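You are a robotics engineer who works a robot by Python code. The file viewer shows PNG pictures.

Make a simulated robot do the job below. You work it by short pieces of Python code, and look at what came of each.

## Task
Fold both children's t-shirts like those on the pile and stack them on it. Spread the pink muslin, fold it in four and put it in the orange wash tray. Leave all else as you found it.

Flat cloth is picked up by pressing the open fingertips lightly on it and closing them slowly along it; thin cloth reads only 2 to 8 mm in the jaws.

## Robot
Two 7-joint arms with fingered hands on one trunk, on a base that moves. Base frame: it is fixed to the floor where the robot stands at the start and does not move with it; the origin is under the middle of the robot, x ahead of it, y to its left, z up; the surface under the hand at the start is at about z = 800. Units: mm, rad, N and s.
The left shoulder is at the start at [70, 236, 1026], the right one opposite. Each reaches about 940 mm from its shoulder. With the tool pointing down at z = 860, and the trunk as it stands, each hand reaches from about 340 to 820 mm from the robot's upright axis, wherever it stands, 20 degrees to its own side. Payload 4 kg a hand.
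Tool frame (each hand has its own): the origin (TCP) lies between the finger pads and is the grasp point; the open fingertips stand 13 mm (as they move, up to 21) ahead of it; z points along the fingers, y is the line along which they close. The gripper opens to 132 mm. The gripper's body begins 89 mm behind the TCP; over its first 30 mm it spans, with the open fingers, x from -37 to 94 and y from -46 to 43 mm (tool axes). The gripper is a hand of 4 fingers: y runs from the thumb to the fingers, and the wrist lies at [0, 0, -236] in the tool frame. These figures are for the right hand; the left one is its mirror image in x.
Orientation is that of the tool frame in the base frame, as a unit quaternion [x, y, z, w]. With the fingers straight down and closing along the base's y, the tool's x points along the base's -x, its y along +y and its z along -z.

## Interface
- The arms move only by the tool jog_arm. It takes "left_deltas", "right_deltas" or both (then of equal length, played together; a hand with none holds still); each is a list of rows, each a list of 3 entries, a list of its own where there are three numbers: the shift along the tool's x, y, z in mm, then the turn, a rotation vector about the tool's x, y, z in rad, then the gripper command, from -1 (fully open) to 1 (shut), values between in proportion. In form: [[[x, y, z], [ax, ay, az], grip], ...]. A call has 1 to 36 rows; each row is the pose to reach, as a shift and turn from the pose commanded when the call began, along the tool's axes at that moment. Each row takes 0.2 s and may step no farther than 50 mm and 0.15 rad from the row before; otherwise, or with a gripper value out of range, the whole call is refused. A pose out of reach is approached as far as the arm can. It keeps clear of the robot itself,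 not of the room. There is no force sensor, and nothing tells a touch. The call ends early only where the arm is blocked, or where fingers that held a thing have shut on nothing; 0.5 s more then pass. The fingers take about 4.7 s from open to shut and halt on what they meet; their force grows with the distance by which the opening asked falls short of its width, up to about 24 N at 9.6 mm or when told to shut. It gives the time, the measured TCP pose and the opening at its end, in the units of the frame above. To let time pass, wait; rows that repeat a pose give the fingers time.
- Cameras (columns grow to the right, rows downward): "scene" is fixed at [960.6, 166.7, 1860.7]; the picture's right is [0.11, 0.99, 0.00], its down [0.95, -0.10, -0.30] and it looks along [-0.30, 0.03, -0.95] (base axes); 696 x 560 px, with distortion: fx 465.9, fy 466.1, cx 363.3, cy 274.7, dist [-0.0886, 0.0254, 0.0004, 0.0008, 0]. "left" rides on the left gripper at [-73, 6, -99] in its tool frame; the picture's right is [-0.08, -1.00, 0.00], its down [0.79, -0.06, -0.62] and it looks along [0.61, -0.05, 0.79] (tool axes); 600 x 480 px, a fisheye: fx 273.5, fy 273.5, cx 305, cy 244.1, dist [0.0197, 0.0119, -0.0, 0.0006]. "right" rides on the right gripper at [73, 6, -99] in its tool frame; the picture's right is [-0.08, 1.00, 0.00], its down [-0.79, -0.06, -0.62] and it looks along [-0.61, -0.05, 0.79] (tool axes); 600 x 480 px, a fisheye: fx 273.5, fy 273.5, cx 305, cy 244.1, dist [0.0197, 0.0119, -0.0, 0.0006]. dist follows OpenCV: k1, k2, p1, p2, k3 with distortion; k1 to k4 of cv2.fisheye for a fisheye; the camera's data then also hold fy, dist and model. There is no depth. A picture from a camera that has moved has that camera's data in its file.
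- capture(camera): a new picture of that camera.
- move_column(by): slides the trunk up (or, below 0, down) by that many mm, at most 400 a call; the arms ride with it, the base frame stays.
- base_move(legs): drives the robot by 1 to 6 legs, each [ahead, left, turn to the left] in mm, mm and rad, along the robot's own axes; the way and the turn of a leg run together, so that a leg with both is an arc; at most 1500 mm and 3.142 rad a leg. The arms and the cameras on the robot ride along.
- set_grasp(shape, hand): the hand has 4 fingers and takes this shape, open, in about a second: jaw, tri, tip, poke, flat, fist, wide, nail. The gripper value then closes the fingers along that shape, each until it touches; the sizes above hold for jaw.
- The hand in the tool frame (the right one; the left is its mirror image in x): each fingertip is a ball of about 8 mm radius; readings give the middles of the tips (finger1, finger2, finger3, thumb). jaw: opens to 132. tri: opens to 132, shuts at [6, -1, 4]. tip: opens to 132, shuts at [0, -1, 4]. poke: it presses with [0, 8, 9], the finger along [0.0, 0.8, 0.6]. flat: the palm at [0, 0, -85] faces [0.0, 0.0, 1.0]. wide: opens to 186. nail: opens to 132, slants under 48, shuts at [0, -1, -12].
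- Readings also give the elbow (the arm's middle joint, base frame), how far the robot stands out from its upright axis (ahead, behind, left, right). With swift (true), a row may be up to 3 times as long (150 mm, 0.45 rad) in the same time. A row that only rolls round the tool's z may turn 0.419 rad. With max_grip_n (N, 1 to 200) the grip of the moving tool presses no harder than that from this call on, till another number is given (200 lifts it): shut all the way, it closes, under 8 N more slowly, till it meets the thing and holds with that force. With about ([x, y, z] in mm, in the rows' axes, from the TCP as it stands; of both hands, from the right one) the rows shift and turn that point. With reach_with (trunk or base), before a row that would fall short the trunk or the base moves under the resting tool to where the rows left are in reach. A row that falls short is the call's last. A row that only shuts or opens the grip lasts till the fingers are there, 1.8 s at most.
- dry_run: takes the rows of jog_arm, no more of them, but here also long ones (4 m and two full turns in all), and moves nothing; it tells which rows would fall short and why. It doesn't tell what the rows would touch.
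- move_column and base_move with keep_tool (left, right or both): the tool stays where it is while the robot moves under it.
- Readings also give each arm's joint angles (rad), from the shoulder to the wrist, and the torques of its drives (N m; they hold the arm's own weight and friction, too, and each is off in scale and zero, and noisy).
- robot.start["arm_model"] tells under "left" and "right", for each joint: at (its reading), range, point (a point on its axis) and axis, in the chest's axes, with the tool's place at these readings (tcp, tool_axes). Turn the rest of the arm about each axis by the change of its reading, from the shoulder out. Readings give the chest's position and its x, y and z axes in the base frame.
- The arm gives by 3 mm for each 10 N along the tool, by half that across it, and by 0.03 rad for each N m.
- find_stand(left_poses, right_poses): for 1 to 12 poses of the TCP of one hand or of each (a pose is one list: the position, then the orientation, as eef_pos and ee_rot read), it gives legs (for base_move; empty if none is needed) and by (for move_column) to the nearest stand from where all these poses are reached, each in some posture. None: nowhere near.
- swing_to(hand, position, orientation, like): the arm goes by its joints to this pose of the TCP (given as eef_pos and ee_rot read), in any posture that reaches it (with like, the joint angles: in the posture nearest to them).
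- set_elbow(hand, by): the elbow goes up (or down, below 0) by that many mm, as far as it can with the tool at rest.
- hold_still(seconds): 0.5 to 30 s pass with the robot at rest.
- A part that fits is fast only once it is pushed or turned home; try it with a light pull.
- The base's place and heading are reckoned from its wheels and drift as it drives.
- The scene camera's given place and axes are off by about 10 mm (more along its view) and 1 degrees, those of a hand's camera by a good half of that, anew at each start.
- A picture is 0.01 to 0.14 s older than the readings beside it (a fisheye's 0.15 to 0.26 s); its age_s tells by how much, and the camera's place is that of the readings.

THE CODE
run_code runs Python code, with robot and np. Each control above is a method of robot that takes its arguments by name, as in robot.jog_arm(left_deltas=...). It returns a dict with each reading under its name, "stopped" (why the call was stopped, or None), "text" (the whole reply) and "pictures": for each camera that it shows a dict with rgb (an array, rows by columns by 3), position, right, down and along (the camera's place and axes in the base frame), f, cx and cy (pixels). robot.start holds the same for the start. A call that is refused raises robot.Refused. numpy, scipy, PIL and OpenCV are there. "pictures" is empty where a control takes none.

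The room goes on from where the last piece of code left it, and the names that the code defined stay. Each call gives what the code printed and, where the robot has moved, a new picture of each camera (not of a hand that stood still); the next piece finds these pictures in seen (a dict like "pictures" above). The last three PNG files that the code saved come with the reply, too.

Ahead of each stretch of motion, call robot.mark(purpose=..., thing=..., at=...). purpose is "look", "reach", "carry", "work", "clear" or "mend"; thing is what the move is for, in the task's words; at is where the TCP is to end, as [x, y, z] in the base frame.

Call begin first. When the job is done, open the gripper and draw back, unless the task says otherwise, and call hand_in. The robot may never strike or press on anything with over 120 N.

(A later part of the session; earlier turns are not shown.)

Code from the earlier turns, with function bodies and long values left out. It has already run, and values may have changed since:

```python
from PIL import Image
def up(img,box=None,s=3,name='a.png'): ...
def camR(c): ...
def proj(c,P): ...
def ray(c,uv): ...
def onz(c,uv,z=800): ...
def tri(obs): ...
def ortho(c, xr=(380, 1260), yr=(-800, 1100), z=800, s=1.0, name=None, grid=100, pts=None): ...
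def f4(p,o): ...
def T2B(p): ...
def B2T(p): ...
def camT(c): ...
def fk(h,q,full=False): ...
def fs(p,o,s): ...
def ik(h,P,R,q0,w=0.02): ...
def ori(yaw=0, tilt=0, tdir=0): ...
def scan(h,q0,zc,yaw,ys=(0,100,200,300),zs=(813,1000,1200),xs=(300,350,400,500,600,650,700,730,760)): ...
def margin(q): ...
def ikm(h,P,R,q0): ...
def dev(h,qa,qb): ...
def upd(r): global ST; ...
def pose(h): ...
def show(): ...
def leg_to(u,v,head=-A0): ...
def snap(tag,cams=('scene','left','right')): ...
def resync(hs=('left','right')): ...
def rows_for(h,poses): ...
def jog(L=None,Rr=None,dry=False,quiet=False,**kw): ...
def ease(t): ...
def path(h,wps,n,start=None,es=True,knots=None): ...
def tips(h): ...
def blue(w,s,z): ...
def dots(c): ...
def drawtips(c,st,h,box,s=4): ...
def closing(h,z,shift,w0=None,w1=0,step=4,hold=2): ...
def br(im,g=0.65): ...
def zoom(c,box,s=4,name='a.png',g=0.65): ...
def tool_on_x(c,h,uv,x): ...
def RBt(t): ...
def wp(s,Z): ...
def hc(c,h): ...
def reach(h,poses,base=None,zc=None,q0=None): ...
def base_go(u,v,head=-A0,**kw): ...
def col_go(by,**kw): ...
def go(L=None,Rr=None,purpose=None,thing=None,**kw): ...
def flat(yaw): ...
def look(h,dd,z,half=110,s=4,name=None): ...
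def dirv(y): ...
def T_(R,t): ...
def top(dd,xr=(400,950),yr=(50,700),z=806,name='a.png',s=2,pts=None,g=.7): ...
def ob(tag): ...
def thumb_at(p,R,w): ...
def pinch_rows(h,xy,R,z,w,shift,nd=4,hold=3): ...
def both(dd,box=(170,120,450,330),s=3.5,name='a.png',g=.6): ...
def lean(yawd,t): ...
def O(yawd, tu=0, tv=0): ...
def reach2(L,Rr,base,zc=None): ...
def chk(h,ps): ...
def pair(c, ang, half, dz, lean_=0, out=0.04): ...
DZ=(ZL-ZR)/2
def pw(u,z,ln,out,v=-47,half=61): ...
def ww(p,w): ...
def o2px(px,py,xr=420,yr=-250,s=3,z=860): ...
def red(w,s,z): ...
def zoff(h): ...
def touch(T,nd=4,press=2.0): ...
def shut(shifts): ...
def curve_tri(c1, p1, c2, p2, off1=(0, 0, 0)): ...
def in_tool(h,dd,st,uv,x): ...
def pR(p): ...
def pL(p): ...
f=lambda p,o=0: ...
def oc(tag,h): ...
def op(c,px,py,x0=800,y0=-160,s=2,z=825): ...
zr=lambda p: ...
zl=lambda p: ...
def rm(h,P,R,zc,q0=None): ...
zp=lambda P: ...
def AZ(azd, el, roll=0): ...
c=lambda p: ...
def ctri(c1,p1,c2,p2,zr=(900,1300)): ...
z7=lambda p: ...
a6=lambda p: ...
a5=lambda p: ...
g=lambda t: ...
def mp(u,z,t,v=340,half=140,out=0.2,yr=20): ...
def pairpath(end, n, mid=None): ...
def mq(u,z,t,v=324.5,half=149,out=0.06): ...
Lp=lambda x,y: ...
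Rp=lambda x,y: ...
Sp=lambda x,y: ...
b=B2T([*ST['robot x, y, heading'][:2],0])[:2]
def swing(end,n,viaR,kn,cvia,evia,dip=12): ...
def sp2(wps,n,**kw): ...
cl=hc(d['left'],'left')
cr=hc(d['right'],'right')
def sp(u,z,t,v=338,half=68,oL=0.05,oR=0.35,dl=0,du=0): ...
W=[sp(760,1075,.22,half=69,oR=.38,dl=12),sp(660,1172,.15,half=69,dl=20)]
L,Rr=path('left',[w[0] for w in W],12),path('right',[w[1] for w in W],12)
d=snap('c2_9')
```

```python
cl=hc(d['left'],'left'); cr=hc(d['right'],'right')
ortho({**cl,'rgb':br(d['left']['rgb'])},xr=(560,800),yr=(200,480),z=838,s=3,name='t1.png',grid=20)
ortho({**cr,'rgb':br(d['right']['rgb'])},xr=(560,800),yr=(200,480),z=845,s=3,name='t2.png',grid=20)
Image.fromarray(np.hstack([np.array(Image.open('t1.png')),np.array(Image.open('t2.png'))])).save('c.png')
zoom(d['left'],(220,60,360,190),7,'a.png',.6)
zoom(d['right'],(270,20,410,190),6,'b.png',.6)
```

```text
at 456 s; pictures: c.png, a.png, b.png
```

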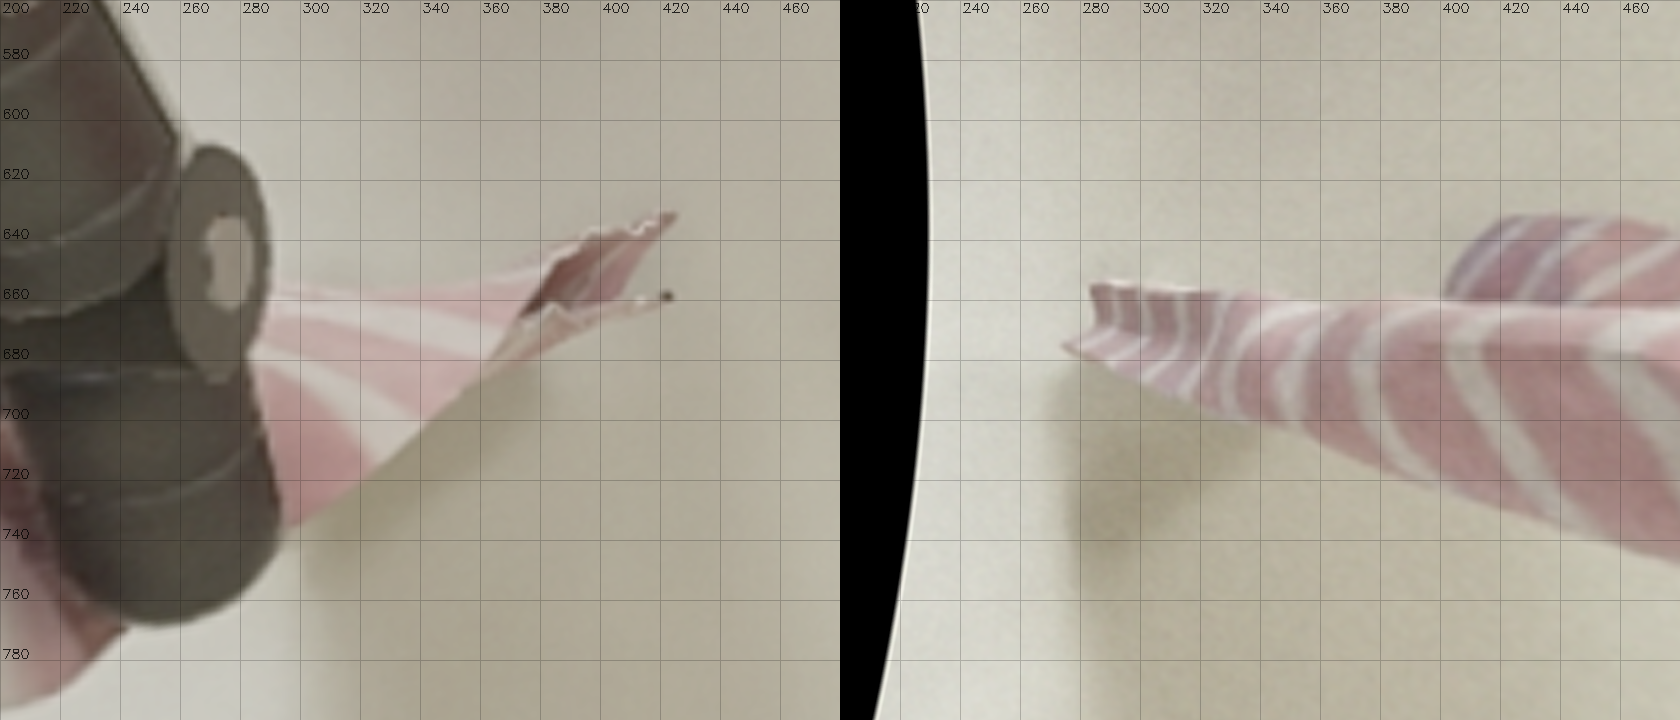

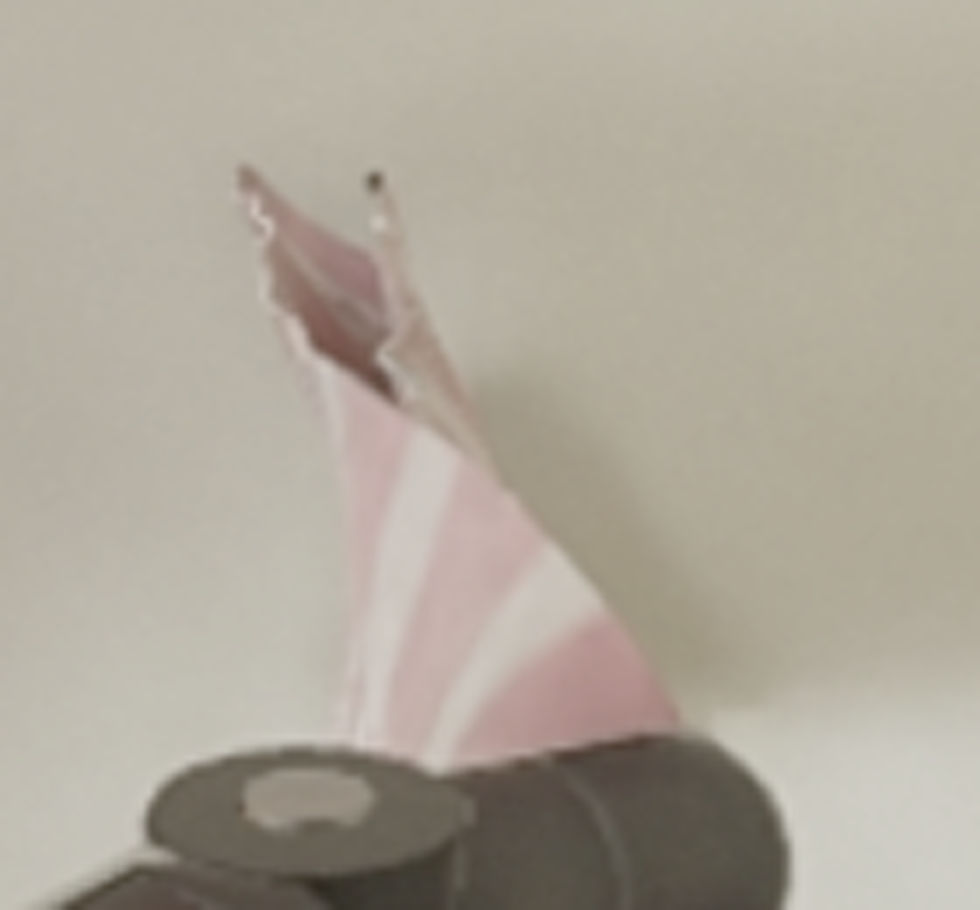

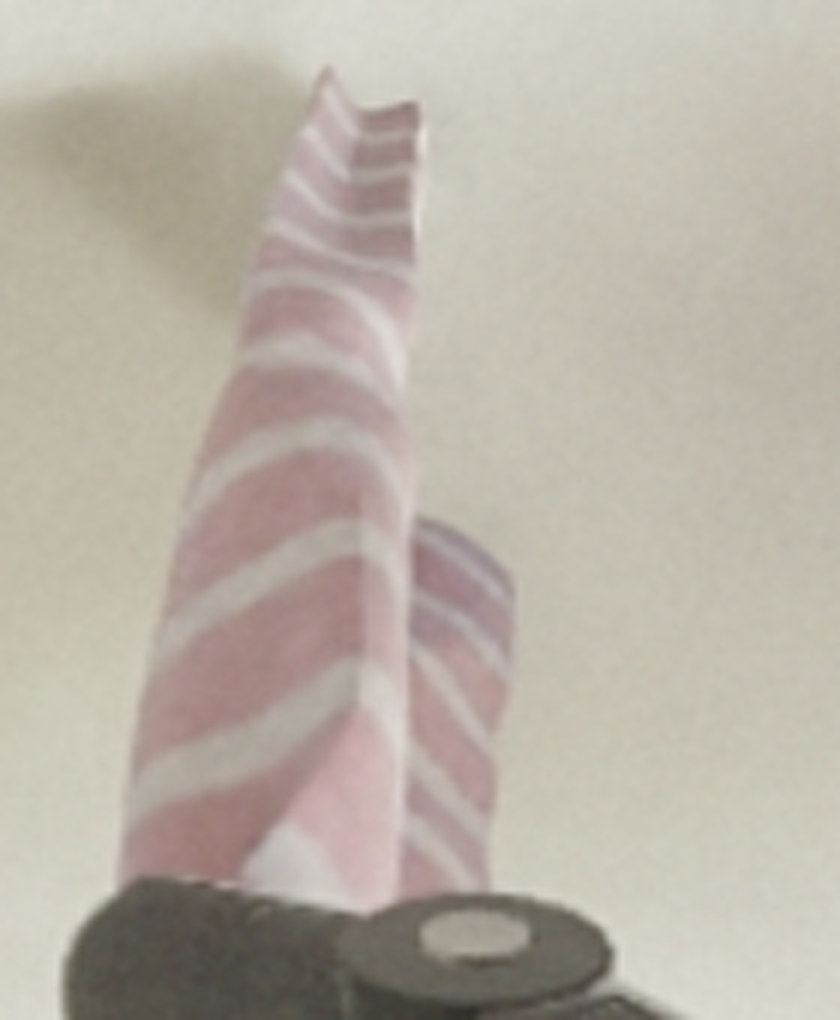

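```python
L,Rr=sp2([(662,1138,.15),(700,1108,.18),(775,1045,.22),(848,972,.3)],18,half=69,dl=21)
reach2(L[5::4],Rr[5::4],b)
go(L,Rr,'work','pink muslin')
d=snap('c2_10')
cl=hc(d['left'],'left'); cr=hc(d['right'],'right')
ortho({**cl,'rgb':br(d['left']['rgb'])},xr=(600,900),yr=(200,500),z=803,s=3,name='t1.png',grid=20)
ortho({**cr,'rgb':br(d['right']['rgb'])},xr=(600,900),yr=(200,500),z=810,s=3,name='t2.png',grid=20)
Image.fromarray(np.hstack([np.array(Image.open('t1.png')),np.array(Image.open('t2.png'))])).save('c.png')
Image.fromarray(np.hstack([br(d['left']['rgb'],.7),br(d['right']['rgb'],.7)])).resize((1800,720)).save('a.png')
zoom(d['scene'],(230,240,470,430),5,'b.png',.7)
```

```text
left e0.0 m0.38 j7 -0.0 right e0.0 m0.43 j7 -0.2 gap 163.0
 left e0.0 m0.38 j7 -0.2 right e0.0 m0.46 j7 -0.4 gap 163.0
 left e0.0 m0.38 j7 -0.4 right e0.0 m0.49 j7 -0.6 gap 163.0
 left e0.0 m0.39 j7 -0.5 right e0.0 m0.52 j7 -0.7 gap 163.0
left [847.3 406.6 958. ] off [-0.7 -0.4  0.1] [ 0.008 -0.002 -0.005] w 0.0 q [ 1.73  0.22 -2.14  1.4  -0.91 -0.03 -0.37] tq [22.1  0.7  8.6 -3.8  0.1 -0.3 -0.1]
right [846.7 268.6 986.9] off [-1.3 -0.4  0.8] [0.005 0.002 0.   ] w 0.0 q [ 1.69  0.51 -2.02  1.54 -0.72  0.02 -0.5 ] tq [22.4  0.2  8.8 -0.9  0.7 -0.2  0. ]
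at 461 s; pictures: scene, right, left, c.png, a.png, b.png
```

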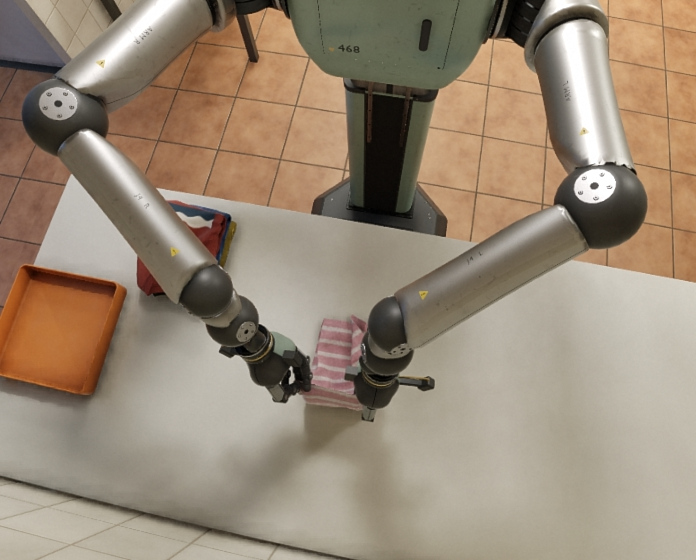

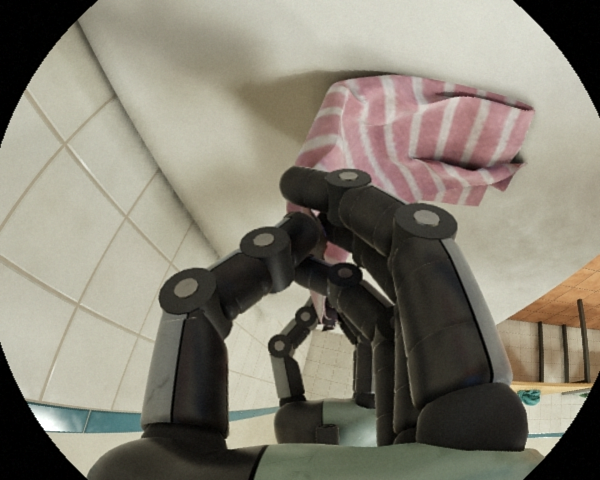

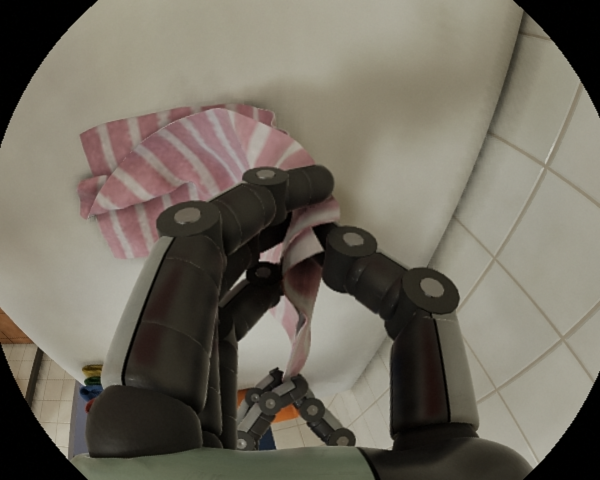

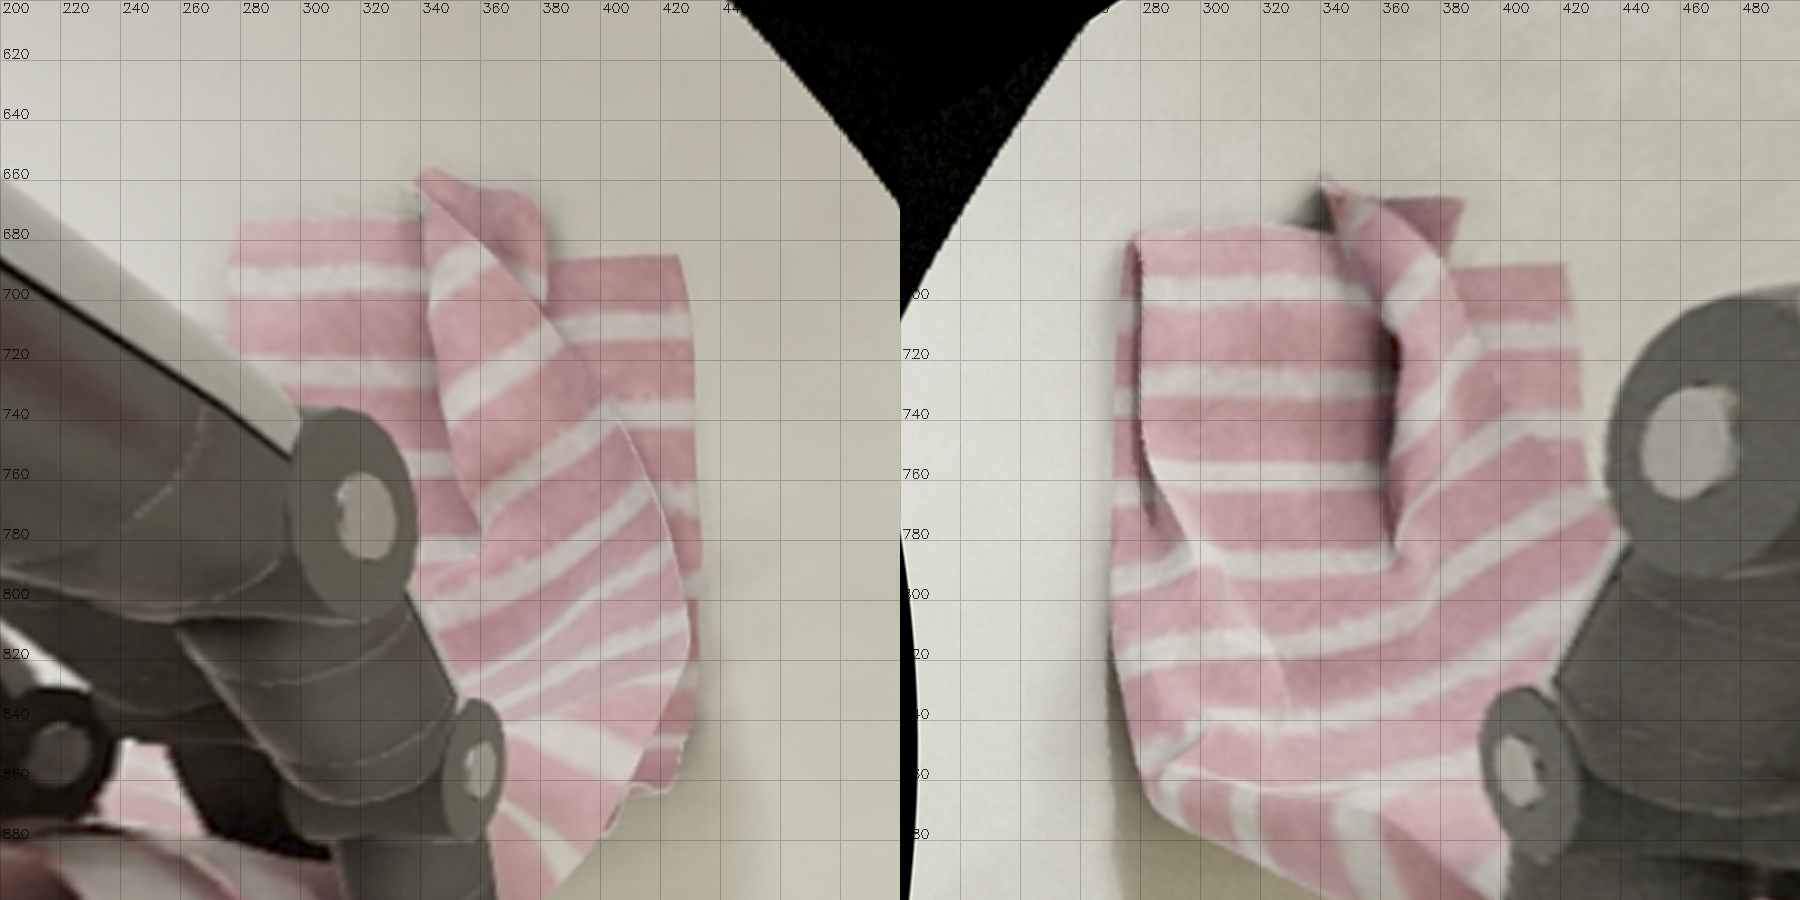

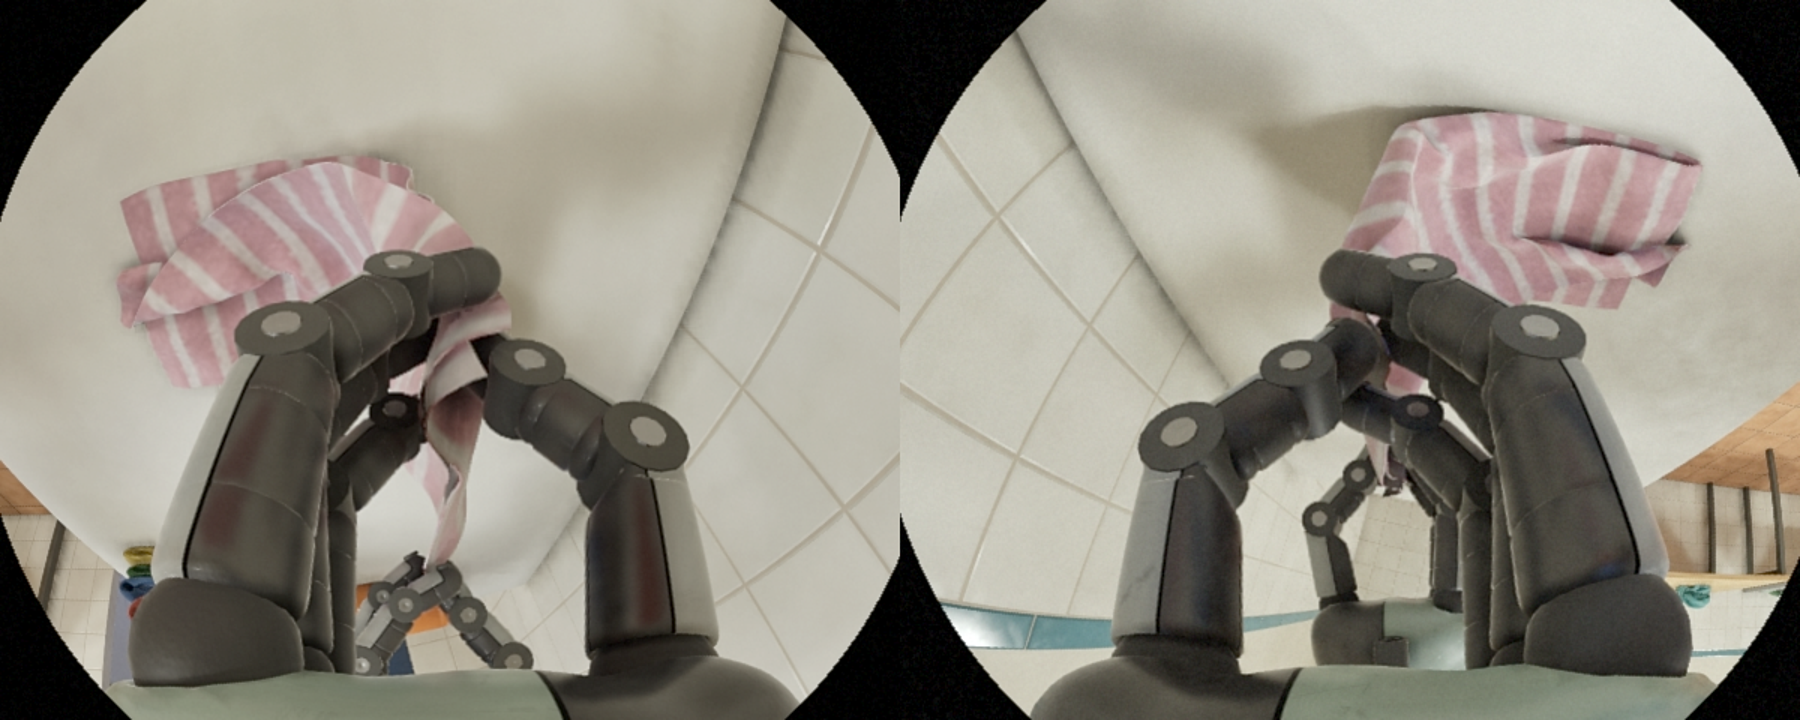

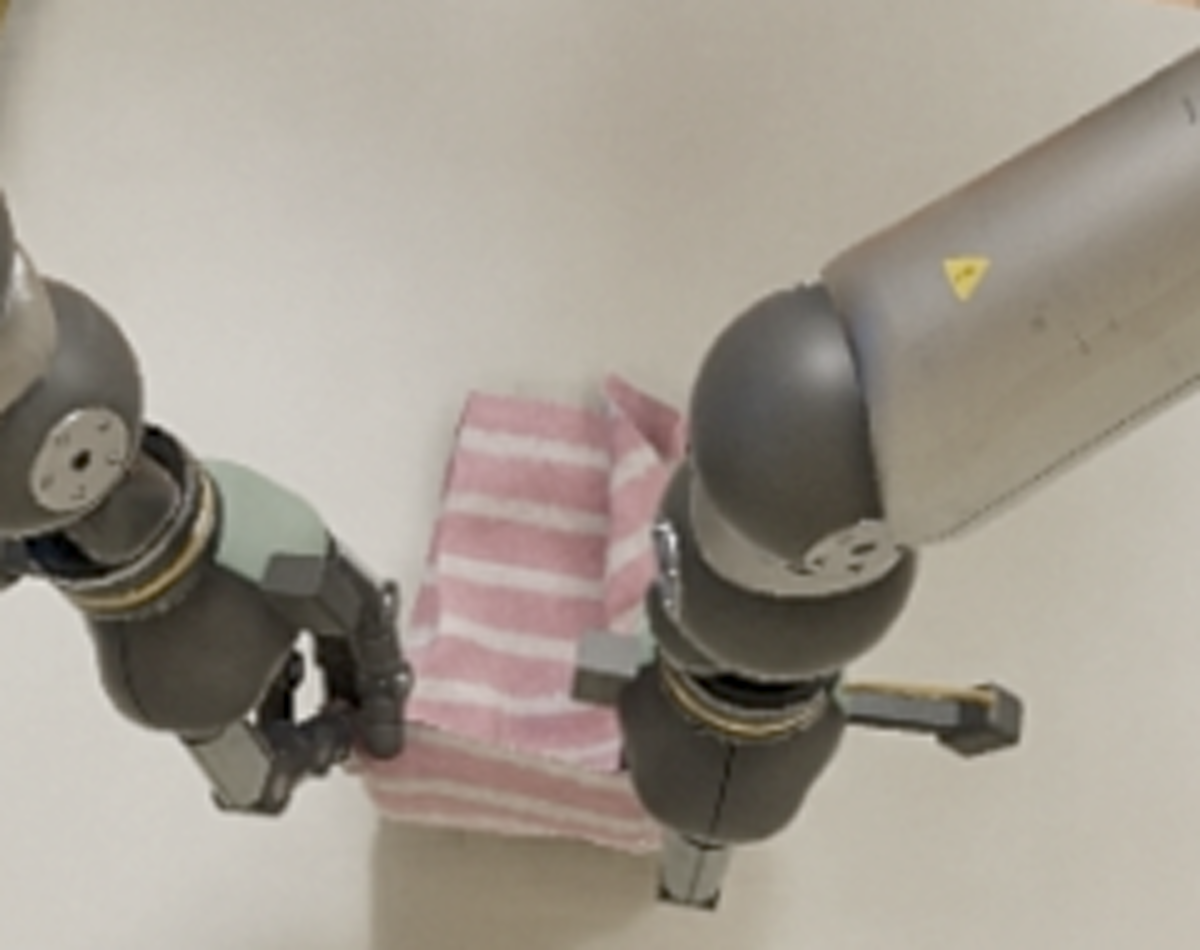

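```python
W=[sp(848,972,.3,half=69,dl=21),sp(925,905,.4,half=69,dl=19,du=-7),sp(1000,858,.5,half=69,dl=15,du=-14),sp(850,965,.3,half=69,dl=21),sp(715,835,.45,half=69,du=18)]
for zc in (1240,1200):
    print(zc); reach2([w[0] for w in W],[w[1] for w in W],b,zc)
```

```text
1240
 left e0.0 m0.37 j7 -0.4 right e0.0 m0.47 j7 -0.5 gap 163.0
 left e0.0 m0.39 j7 -0.7 right e0.0 m0.52 j7 -0.8 gap 163.0
 left e0.0 m0.46 j7 -1.7 right e0.0 m0.58 j7 -1.2 gap 162.0
 left e0.0 m0.09 j7 -2.6 right e0.0 m0.47 j7 -0.5 gap 163.0
 left e0.0 m0.34 j7 -2.2 right e0.0 m0.47 j7 -0.6 gap 162.0
1200
 left e0.0 m0.36 j7 -0.4 right e0.0 m0.46 j7 -0.5 gap 163.0
 left e0.0 m0.37 j7 -0.6 right e0.0 m0.50 j7 -0.8 gap 163.0
 left e0.0 m0.47 j7 -1.7 right e0.0 m0.58 j7 -1.1 gap 162.0
 left e0.9 m0.02 j7 -2.8 right e0.0 m0.46 j7 -0.5 gap 163.0
 left e0.0 m0.24 j7 -2.4 right e0.0 m0.41 j7 -0.5 gap 162.0
at 461 s; pictures: none, as the robot has not moved
```

```python
def chain(W,n):
    return path('left',[w[0] for w in W],n,es=False),path('right',[w[1] for w in W],n,es=False)
for base,zc,uf,tf in ((b,1220,990,.35),(b+[70,0],1350,1000,.4),(b+[70,0],1240,1000,.35)):
    W=[sp(920,905,.32,half=69,dl=19,du=-7),sp(uf,858,tf,half=69,dl=15,du=-14),sp(920,920,.3,half=69,dl=21),sp(850,965,.3,half=69,dl=21),sp(715,835,.45,half=69,du=18)]
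    L,Rr=chain(W,40); print(base.round(),zc,uf,tf)
    import io,contextlib
    f=io.StringIO()
    with contextlib.redirect_stdout(f): reach2(L,Rr,base,zc)
    print('\n'.join(f.getvalue().splitlines()[3::4]))
```

```text
[190. 338.] 1220 990 0.35
 left e0.0 m0.36 j7 -0.5 right e0.0 m0.48 j7 -0.6 gap 163.0
 left e0.0 m0.36 j7 -0.7 right e0.0 m0.49 j7 -0.8 gap 163.0
 left e0.1 m0.28 j7 -0.7 right e0.0 m0.46 j7 -0.9 gap 163.0
 left e0.0 m0.34 j7 -0.9 right e0.0 m0.51 j7 -1.0 gap 163.0
 left e0.0 m0.35 j7 -0.7 right e0.0 m0.48 j7 -0.7 gap 163.0
 left e0.0 m0.36 j7 -0.5 right e0.0 m0.47 j7 -0.6 gap 163.0
 left e0.0 m0.37 j7 -0.3 right e0.0 m0.47 j7 -0.4 gap 162.0
 left e0.0 m0.38 j7 -0.2 right e0.0 m0.47 j7 -0.4 gap 162.0
 left e0.0 m0.38 j7 -0.1 right e0.0 m0.48 j7 -0.4 gap 162.0
 left e0.0 m0.37 j7 -0.1 right e0.0 m0.44 j7 -0.5 gap 162.0
[260. 338.] 1350 1000 0.4
 left e0.0 m0.40 j7 -0.5 right e0.0 m0.54 j7 -0.7 gap 163.0
 left e0.0 m0.42 j7 -0.8 right e0.0 m0.58 j7 -1.0 gap 163.0
 left e0.0 m0.53 j7 -1.5 right e0.0 m0.64 j7 -1.2 gap 163.0
 left e0.0 m0.53 j7 -1.5 right e0.0 m0.61 j7 -1.2 gap 163.0
 left e0.0 m0.41 j7 -1.8 right e0.0 m0.55 j7 -0.9 gap 163.0
 left e0.0 m0.25 j7 -2.3 right e0.0 m0.52 j7 -0.6 gap 163.0
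 left e0.0 m0.23 j7 -2.5 right e0.0 m0.52 j7 -0.5 gap 162.0
 left e0.0 m0.27 j7 -2.4 right e0.0 m0.52 j7 -0.5 gap 162.0
 left e0.0 m0.40 j7 -2.1 right e0.0 m0.46 j7 -0.7 gap 162.0
 left e0.0 m0.61 j7 -1.5 right e0.0 m0.51 j7 -1.3 gap 162.0
[260. 338.] 1240 1000 0.35
 left e0.0 m0.38 j7 -0.3 right e0.0 m0.49 j7 -0.5 gap 163.0
 left e0.0 m0.38 j7 -0.5 right e0.0 m0.51 j7 -0.7 gap 163.0
 left e0.0 m0.38 j7 -0.8 right e0.0 m0.53 j7 -0.9 gap 163.0
 left e0.0 m0.38 j7 -0.7 right e0.0 m0.52 j7 -0.8 gap 163.0
 left e0.0 m0.38 j7 -0.5 right e0.0 m0.49 j7 -0.6 gap 163.0
 left e0.0 m0.38 j7 -0.3 right e0.0 m0.47 j7 -0.4 gap 163.0
 left e0.0 m0.38 j7 -0.1 right e0.0 m0.46 j7 -0.3 gap 162.0
 left e0.0 m0.37 j7 -0.0 right e0.0 m0.40 j7 -0.2 gap 162.0
 left e0.0 m0.36 j7 0.1 right e0.0 m0.28 j7 -0.2 gap 162.0
 left e0.0 m0.34 j7 0.1 right e0.0 m0.27 j7 -0.5 gap 162.0
at 461 s; pictures: none, as the robot has not moved
```

```python
robot.mark(purpose='work',thing='pink muslin',at=T2B([988,269,868]).round(0).tolist())
col_go(-130,keep_tool='both'); show()
W=[sp(920,905,.32,half=69,dl=19,du=-7),sp(988,856,.37,half=69,dl=15,du=-14)]
L,Rr=path('left',[w[0] for w in W],10),path('right',[w[1] for w in W],10)
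go(L,Rr,'work','pink muslin')
d=snap('c2_11')
Image.fromarray(np.hstack([br(d['left']['rgb'],.7),br(d['right']['rgb'],.7)])).resize((1800,720)).save('a.png')
top(d,xr=(620,1080),yr=(150,560),s=2.5,name='b.png')
```

```text
chest [284.7, 268.8, 1220.8]
left T [847.5 406.2 959.1] w 0.0 q [ 1.96  0.25 -2.06  1.48 -1.07  0.13 -0.33] z [ 0.297 -0.042 -0.954] y [-0.955 -0.003 -0.297]
right T [846.9 268.5 987.7] w 0.0 q [ 1.91  0.55 -1.94  1.61 -0.91  0.17 -0.42] z [ 0.287  0.342 -0.895] y [-0.957  0.053 -0.287]
base [278.2, 270.4, -0.281] chest [284.7, 268.8, 1220.8] t 463.6
left [981.8 406.5 843.4] off [ 0.8 -0.5 -1.5] [ 0.001  0.006 -0.008] w 0.0 q [ 1.6  -0.07 -2.26  0.62 -0.84  0.32 -0.65] tq [24.3  0.7  4.9 -6.1  0.4 -0.4  0. ]
right [995.2 268.9 867.8] off [ 0.2 -0.1  0.6] [ 0.002 -0.    -0.002] w 0.0 q [ 1.6   0.18 -2.06  0.76 -0.68  0.36 -0.72] tq [25.7  0.2  5.6 -3.3  0.9 -0.2  0. ]
at 466 s; pictures: scene, right, left, a.png, b.png
```

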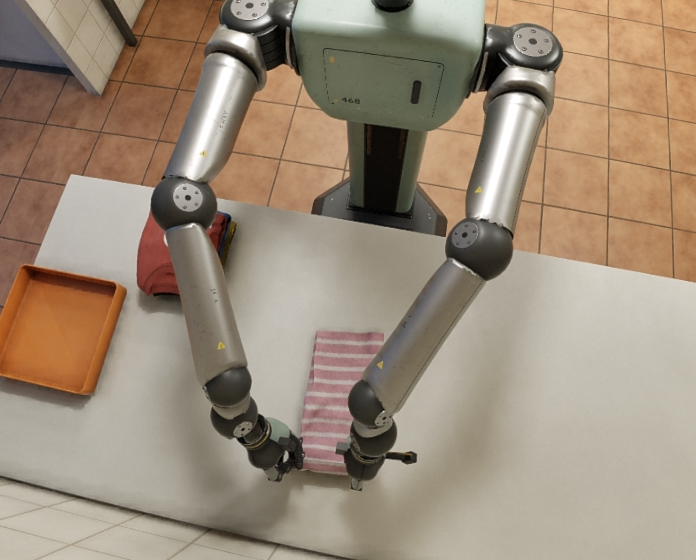

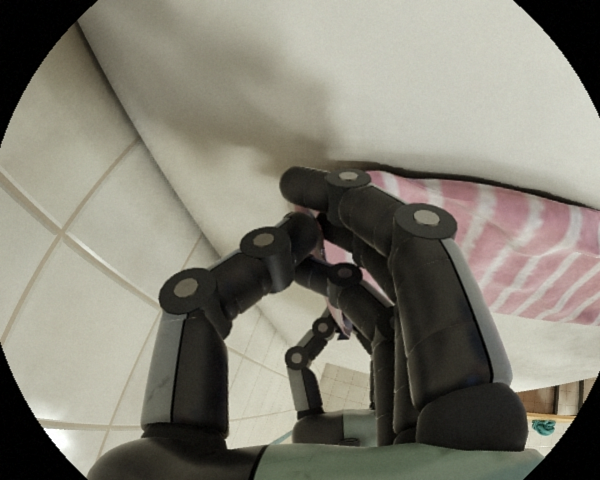

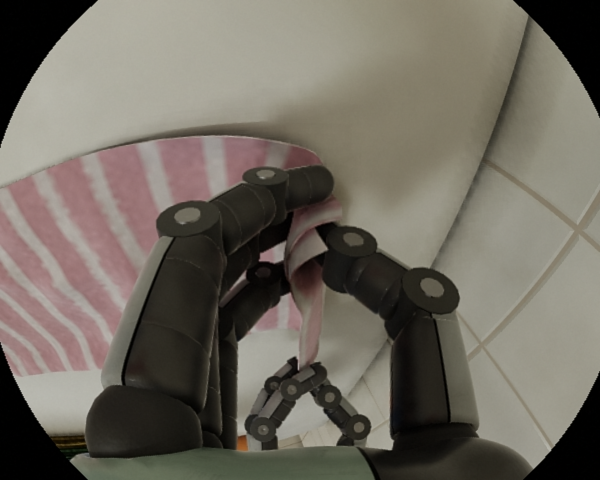

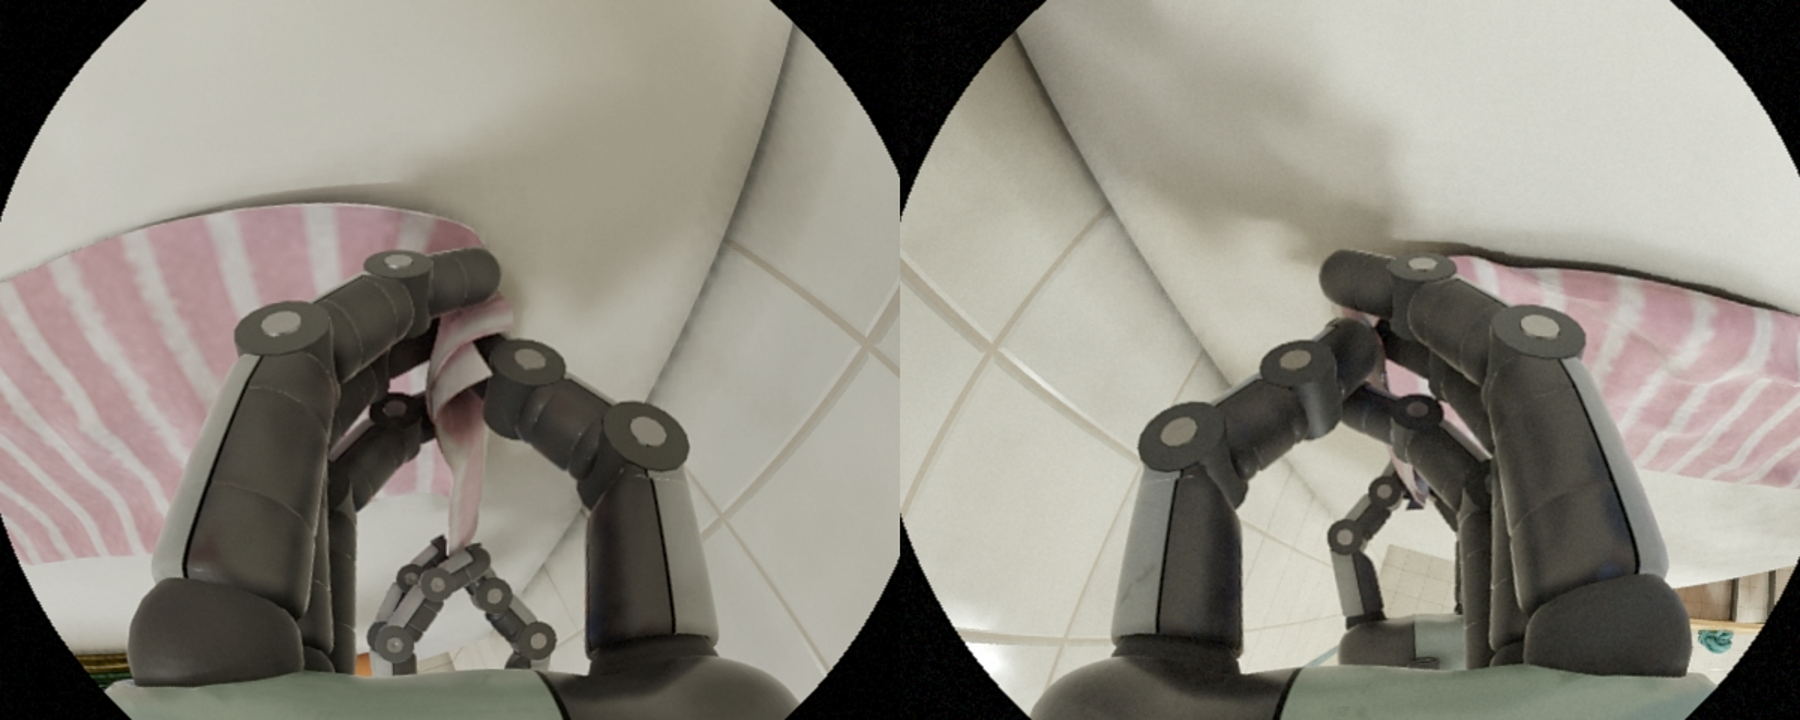

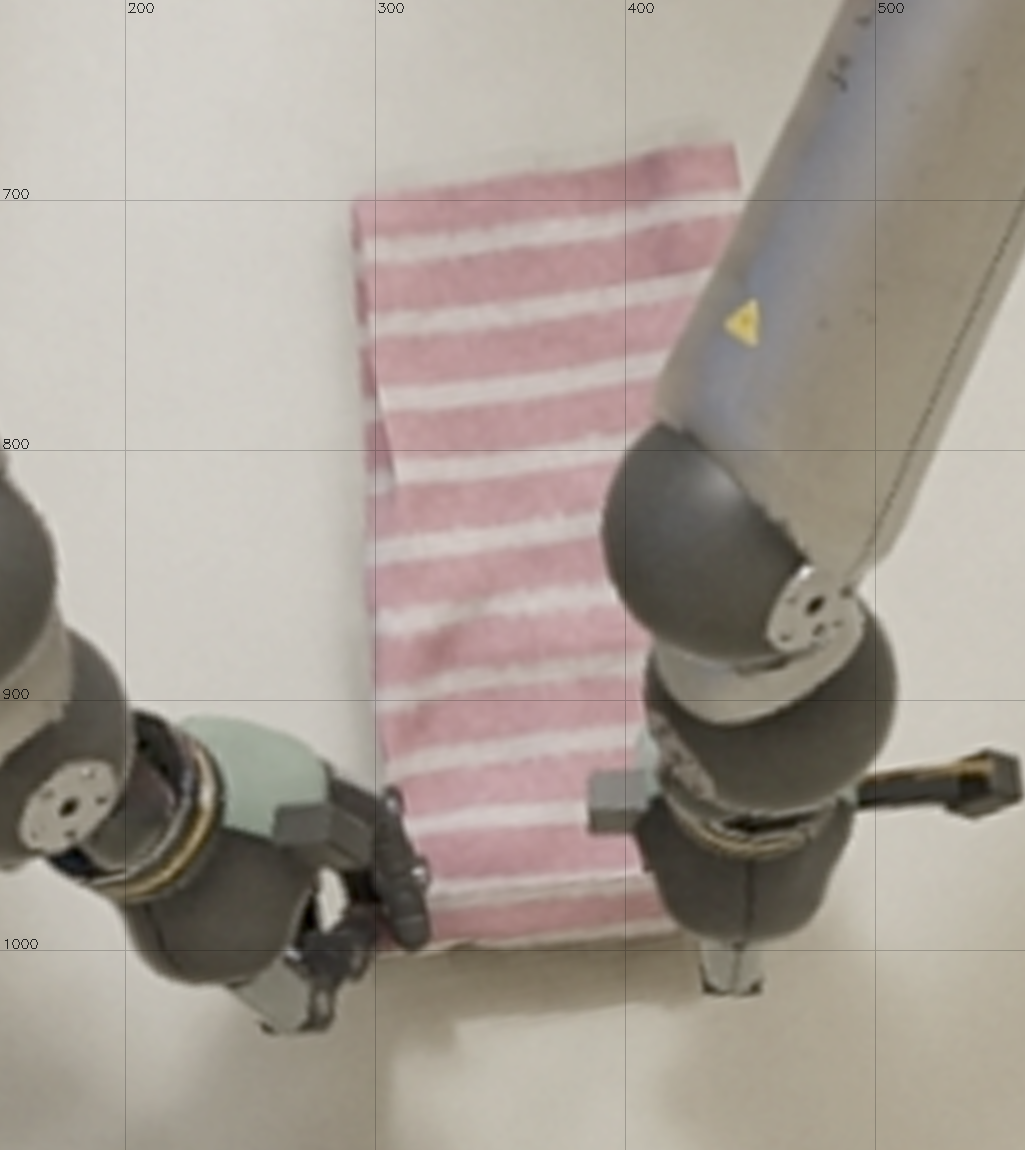

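```python
W=[sp(930,915,.3,v=337,half=69,dl=19,du=-10),sp(865,952,.3,v=336,half=69,dl=21,du=-16),sp(797,908,.38,v=335,half=69,dl=16,du=-10),sp(727,840,.48,v=334,half=69,dl=7,du=-3)]
L,Rr=path('left',[w[0] for w in W],22),path('right',[w[1] for w in W],22)
go(L,Rr,'work','pink muslin')
d=snap('c2_12')
Image.fromarray(np.hstack([br(d['left']['rgb'],.7),br(d['right']['rgb'],.7)])).resize((1800,720)).save('a.png')
top(d,xr=(600,950),yr=(180,540),s=3,name='b.png')
cl=hc(d['left'],'left'); cr=hc(d['right'],'right')
ortho({**cl,'rgb':br(d['left']['rgb'])},xr=(620,920),yr=(200,500),z=803,s=3,name='t1.png',grid=20)
ortho({**cr,'rgb':br(d['right']['rgb'])},xr=(620,920),yr=(200,500),z=810,s=3,name='t2.png',grid=20)
Image.fromarray(np.hstack([np.array(Image.open('t1.png')),np.array(Image.open('t2.png'))])).save('c.png')
Image.open('a.png').save('a.png'); Image.open('b.png').save('b.png')
```

```text
left [725.2 404.5 832. ] off [-0.3  1.5 -0.9] [ 0.004  0.004 -0.008] w 0.0 q [ 1.72  0.34 -2.1   1.97 -1.03 -0.53 -0.02] tq [18.4  0.8  8.8 -1.5 -0.3 -0.3 -0.2]
right [728.2 265.7 847.2] off [-0.3  0.7  0.1] [ 0.004  0.004 -0.001] w 0.0 q [ 1.65  0.71 -2.06  2.08 -0.64 -0.51 -0.41] tq [17.2 -0.4  7.9  1.   0.6 -0.4 -0. ]
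at 472 s; pictures: scene, right, left, c.png, a.png, b.png
```

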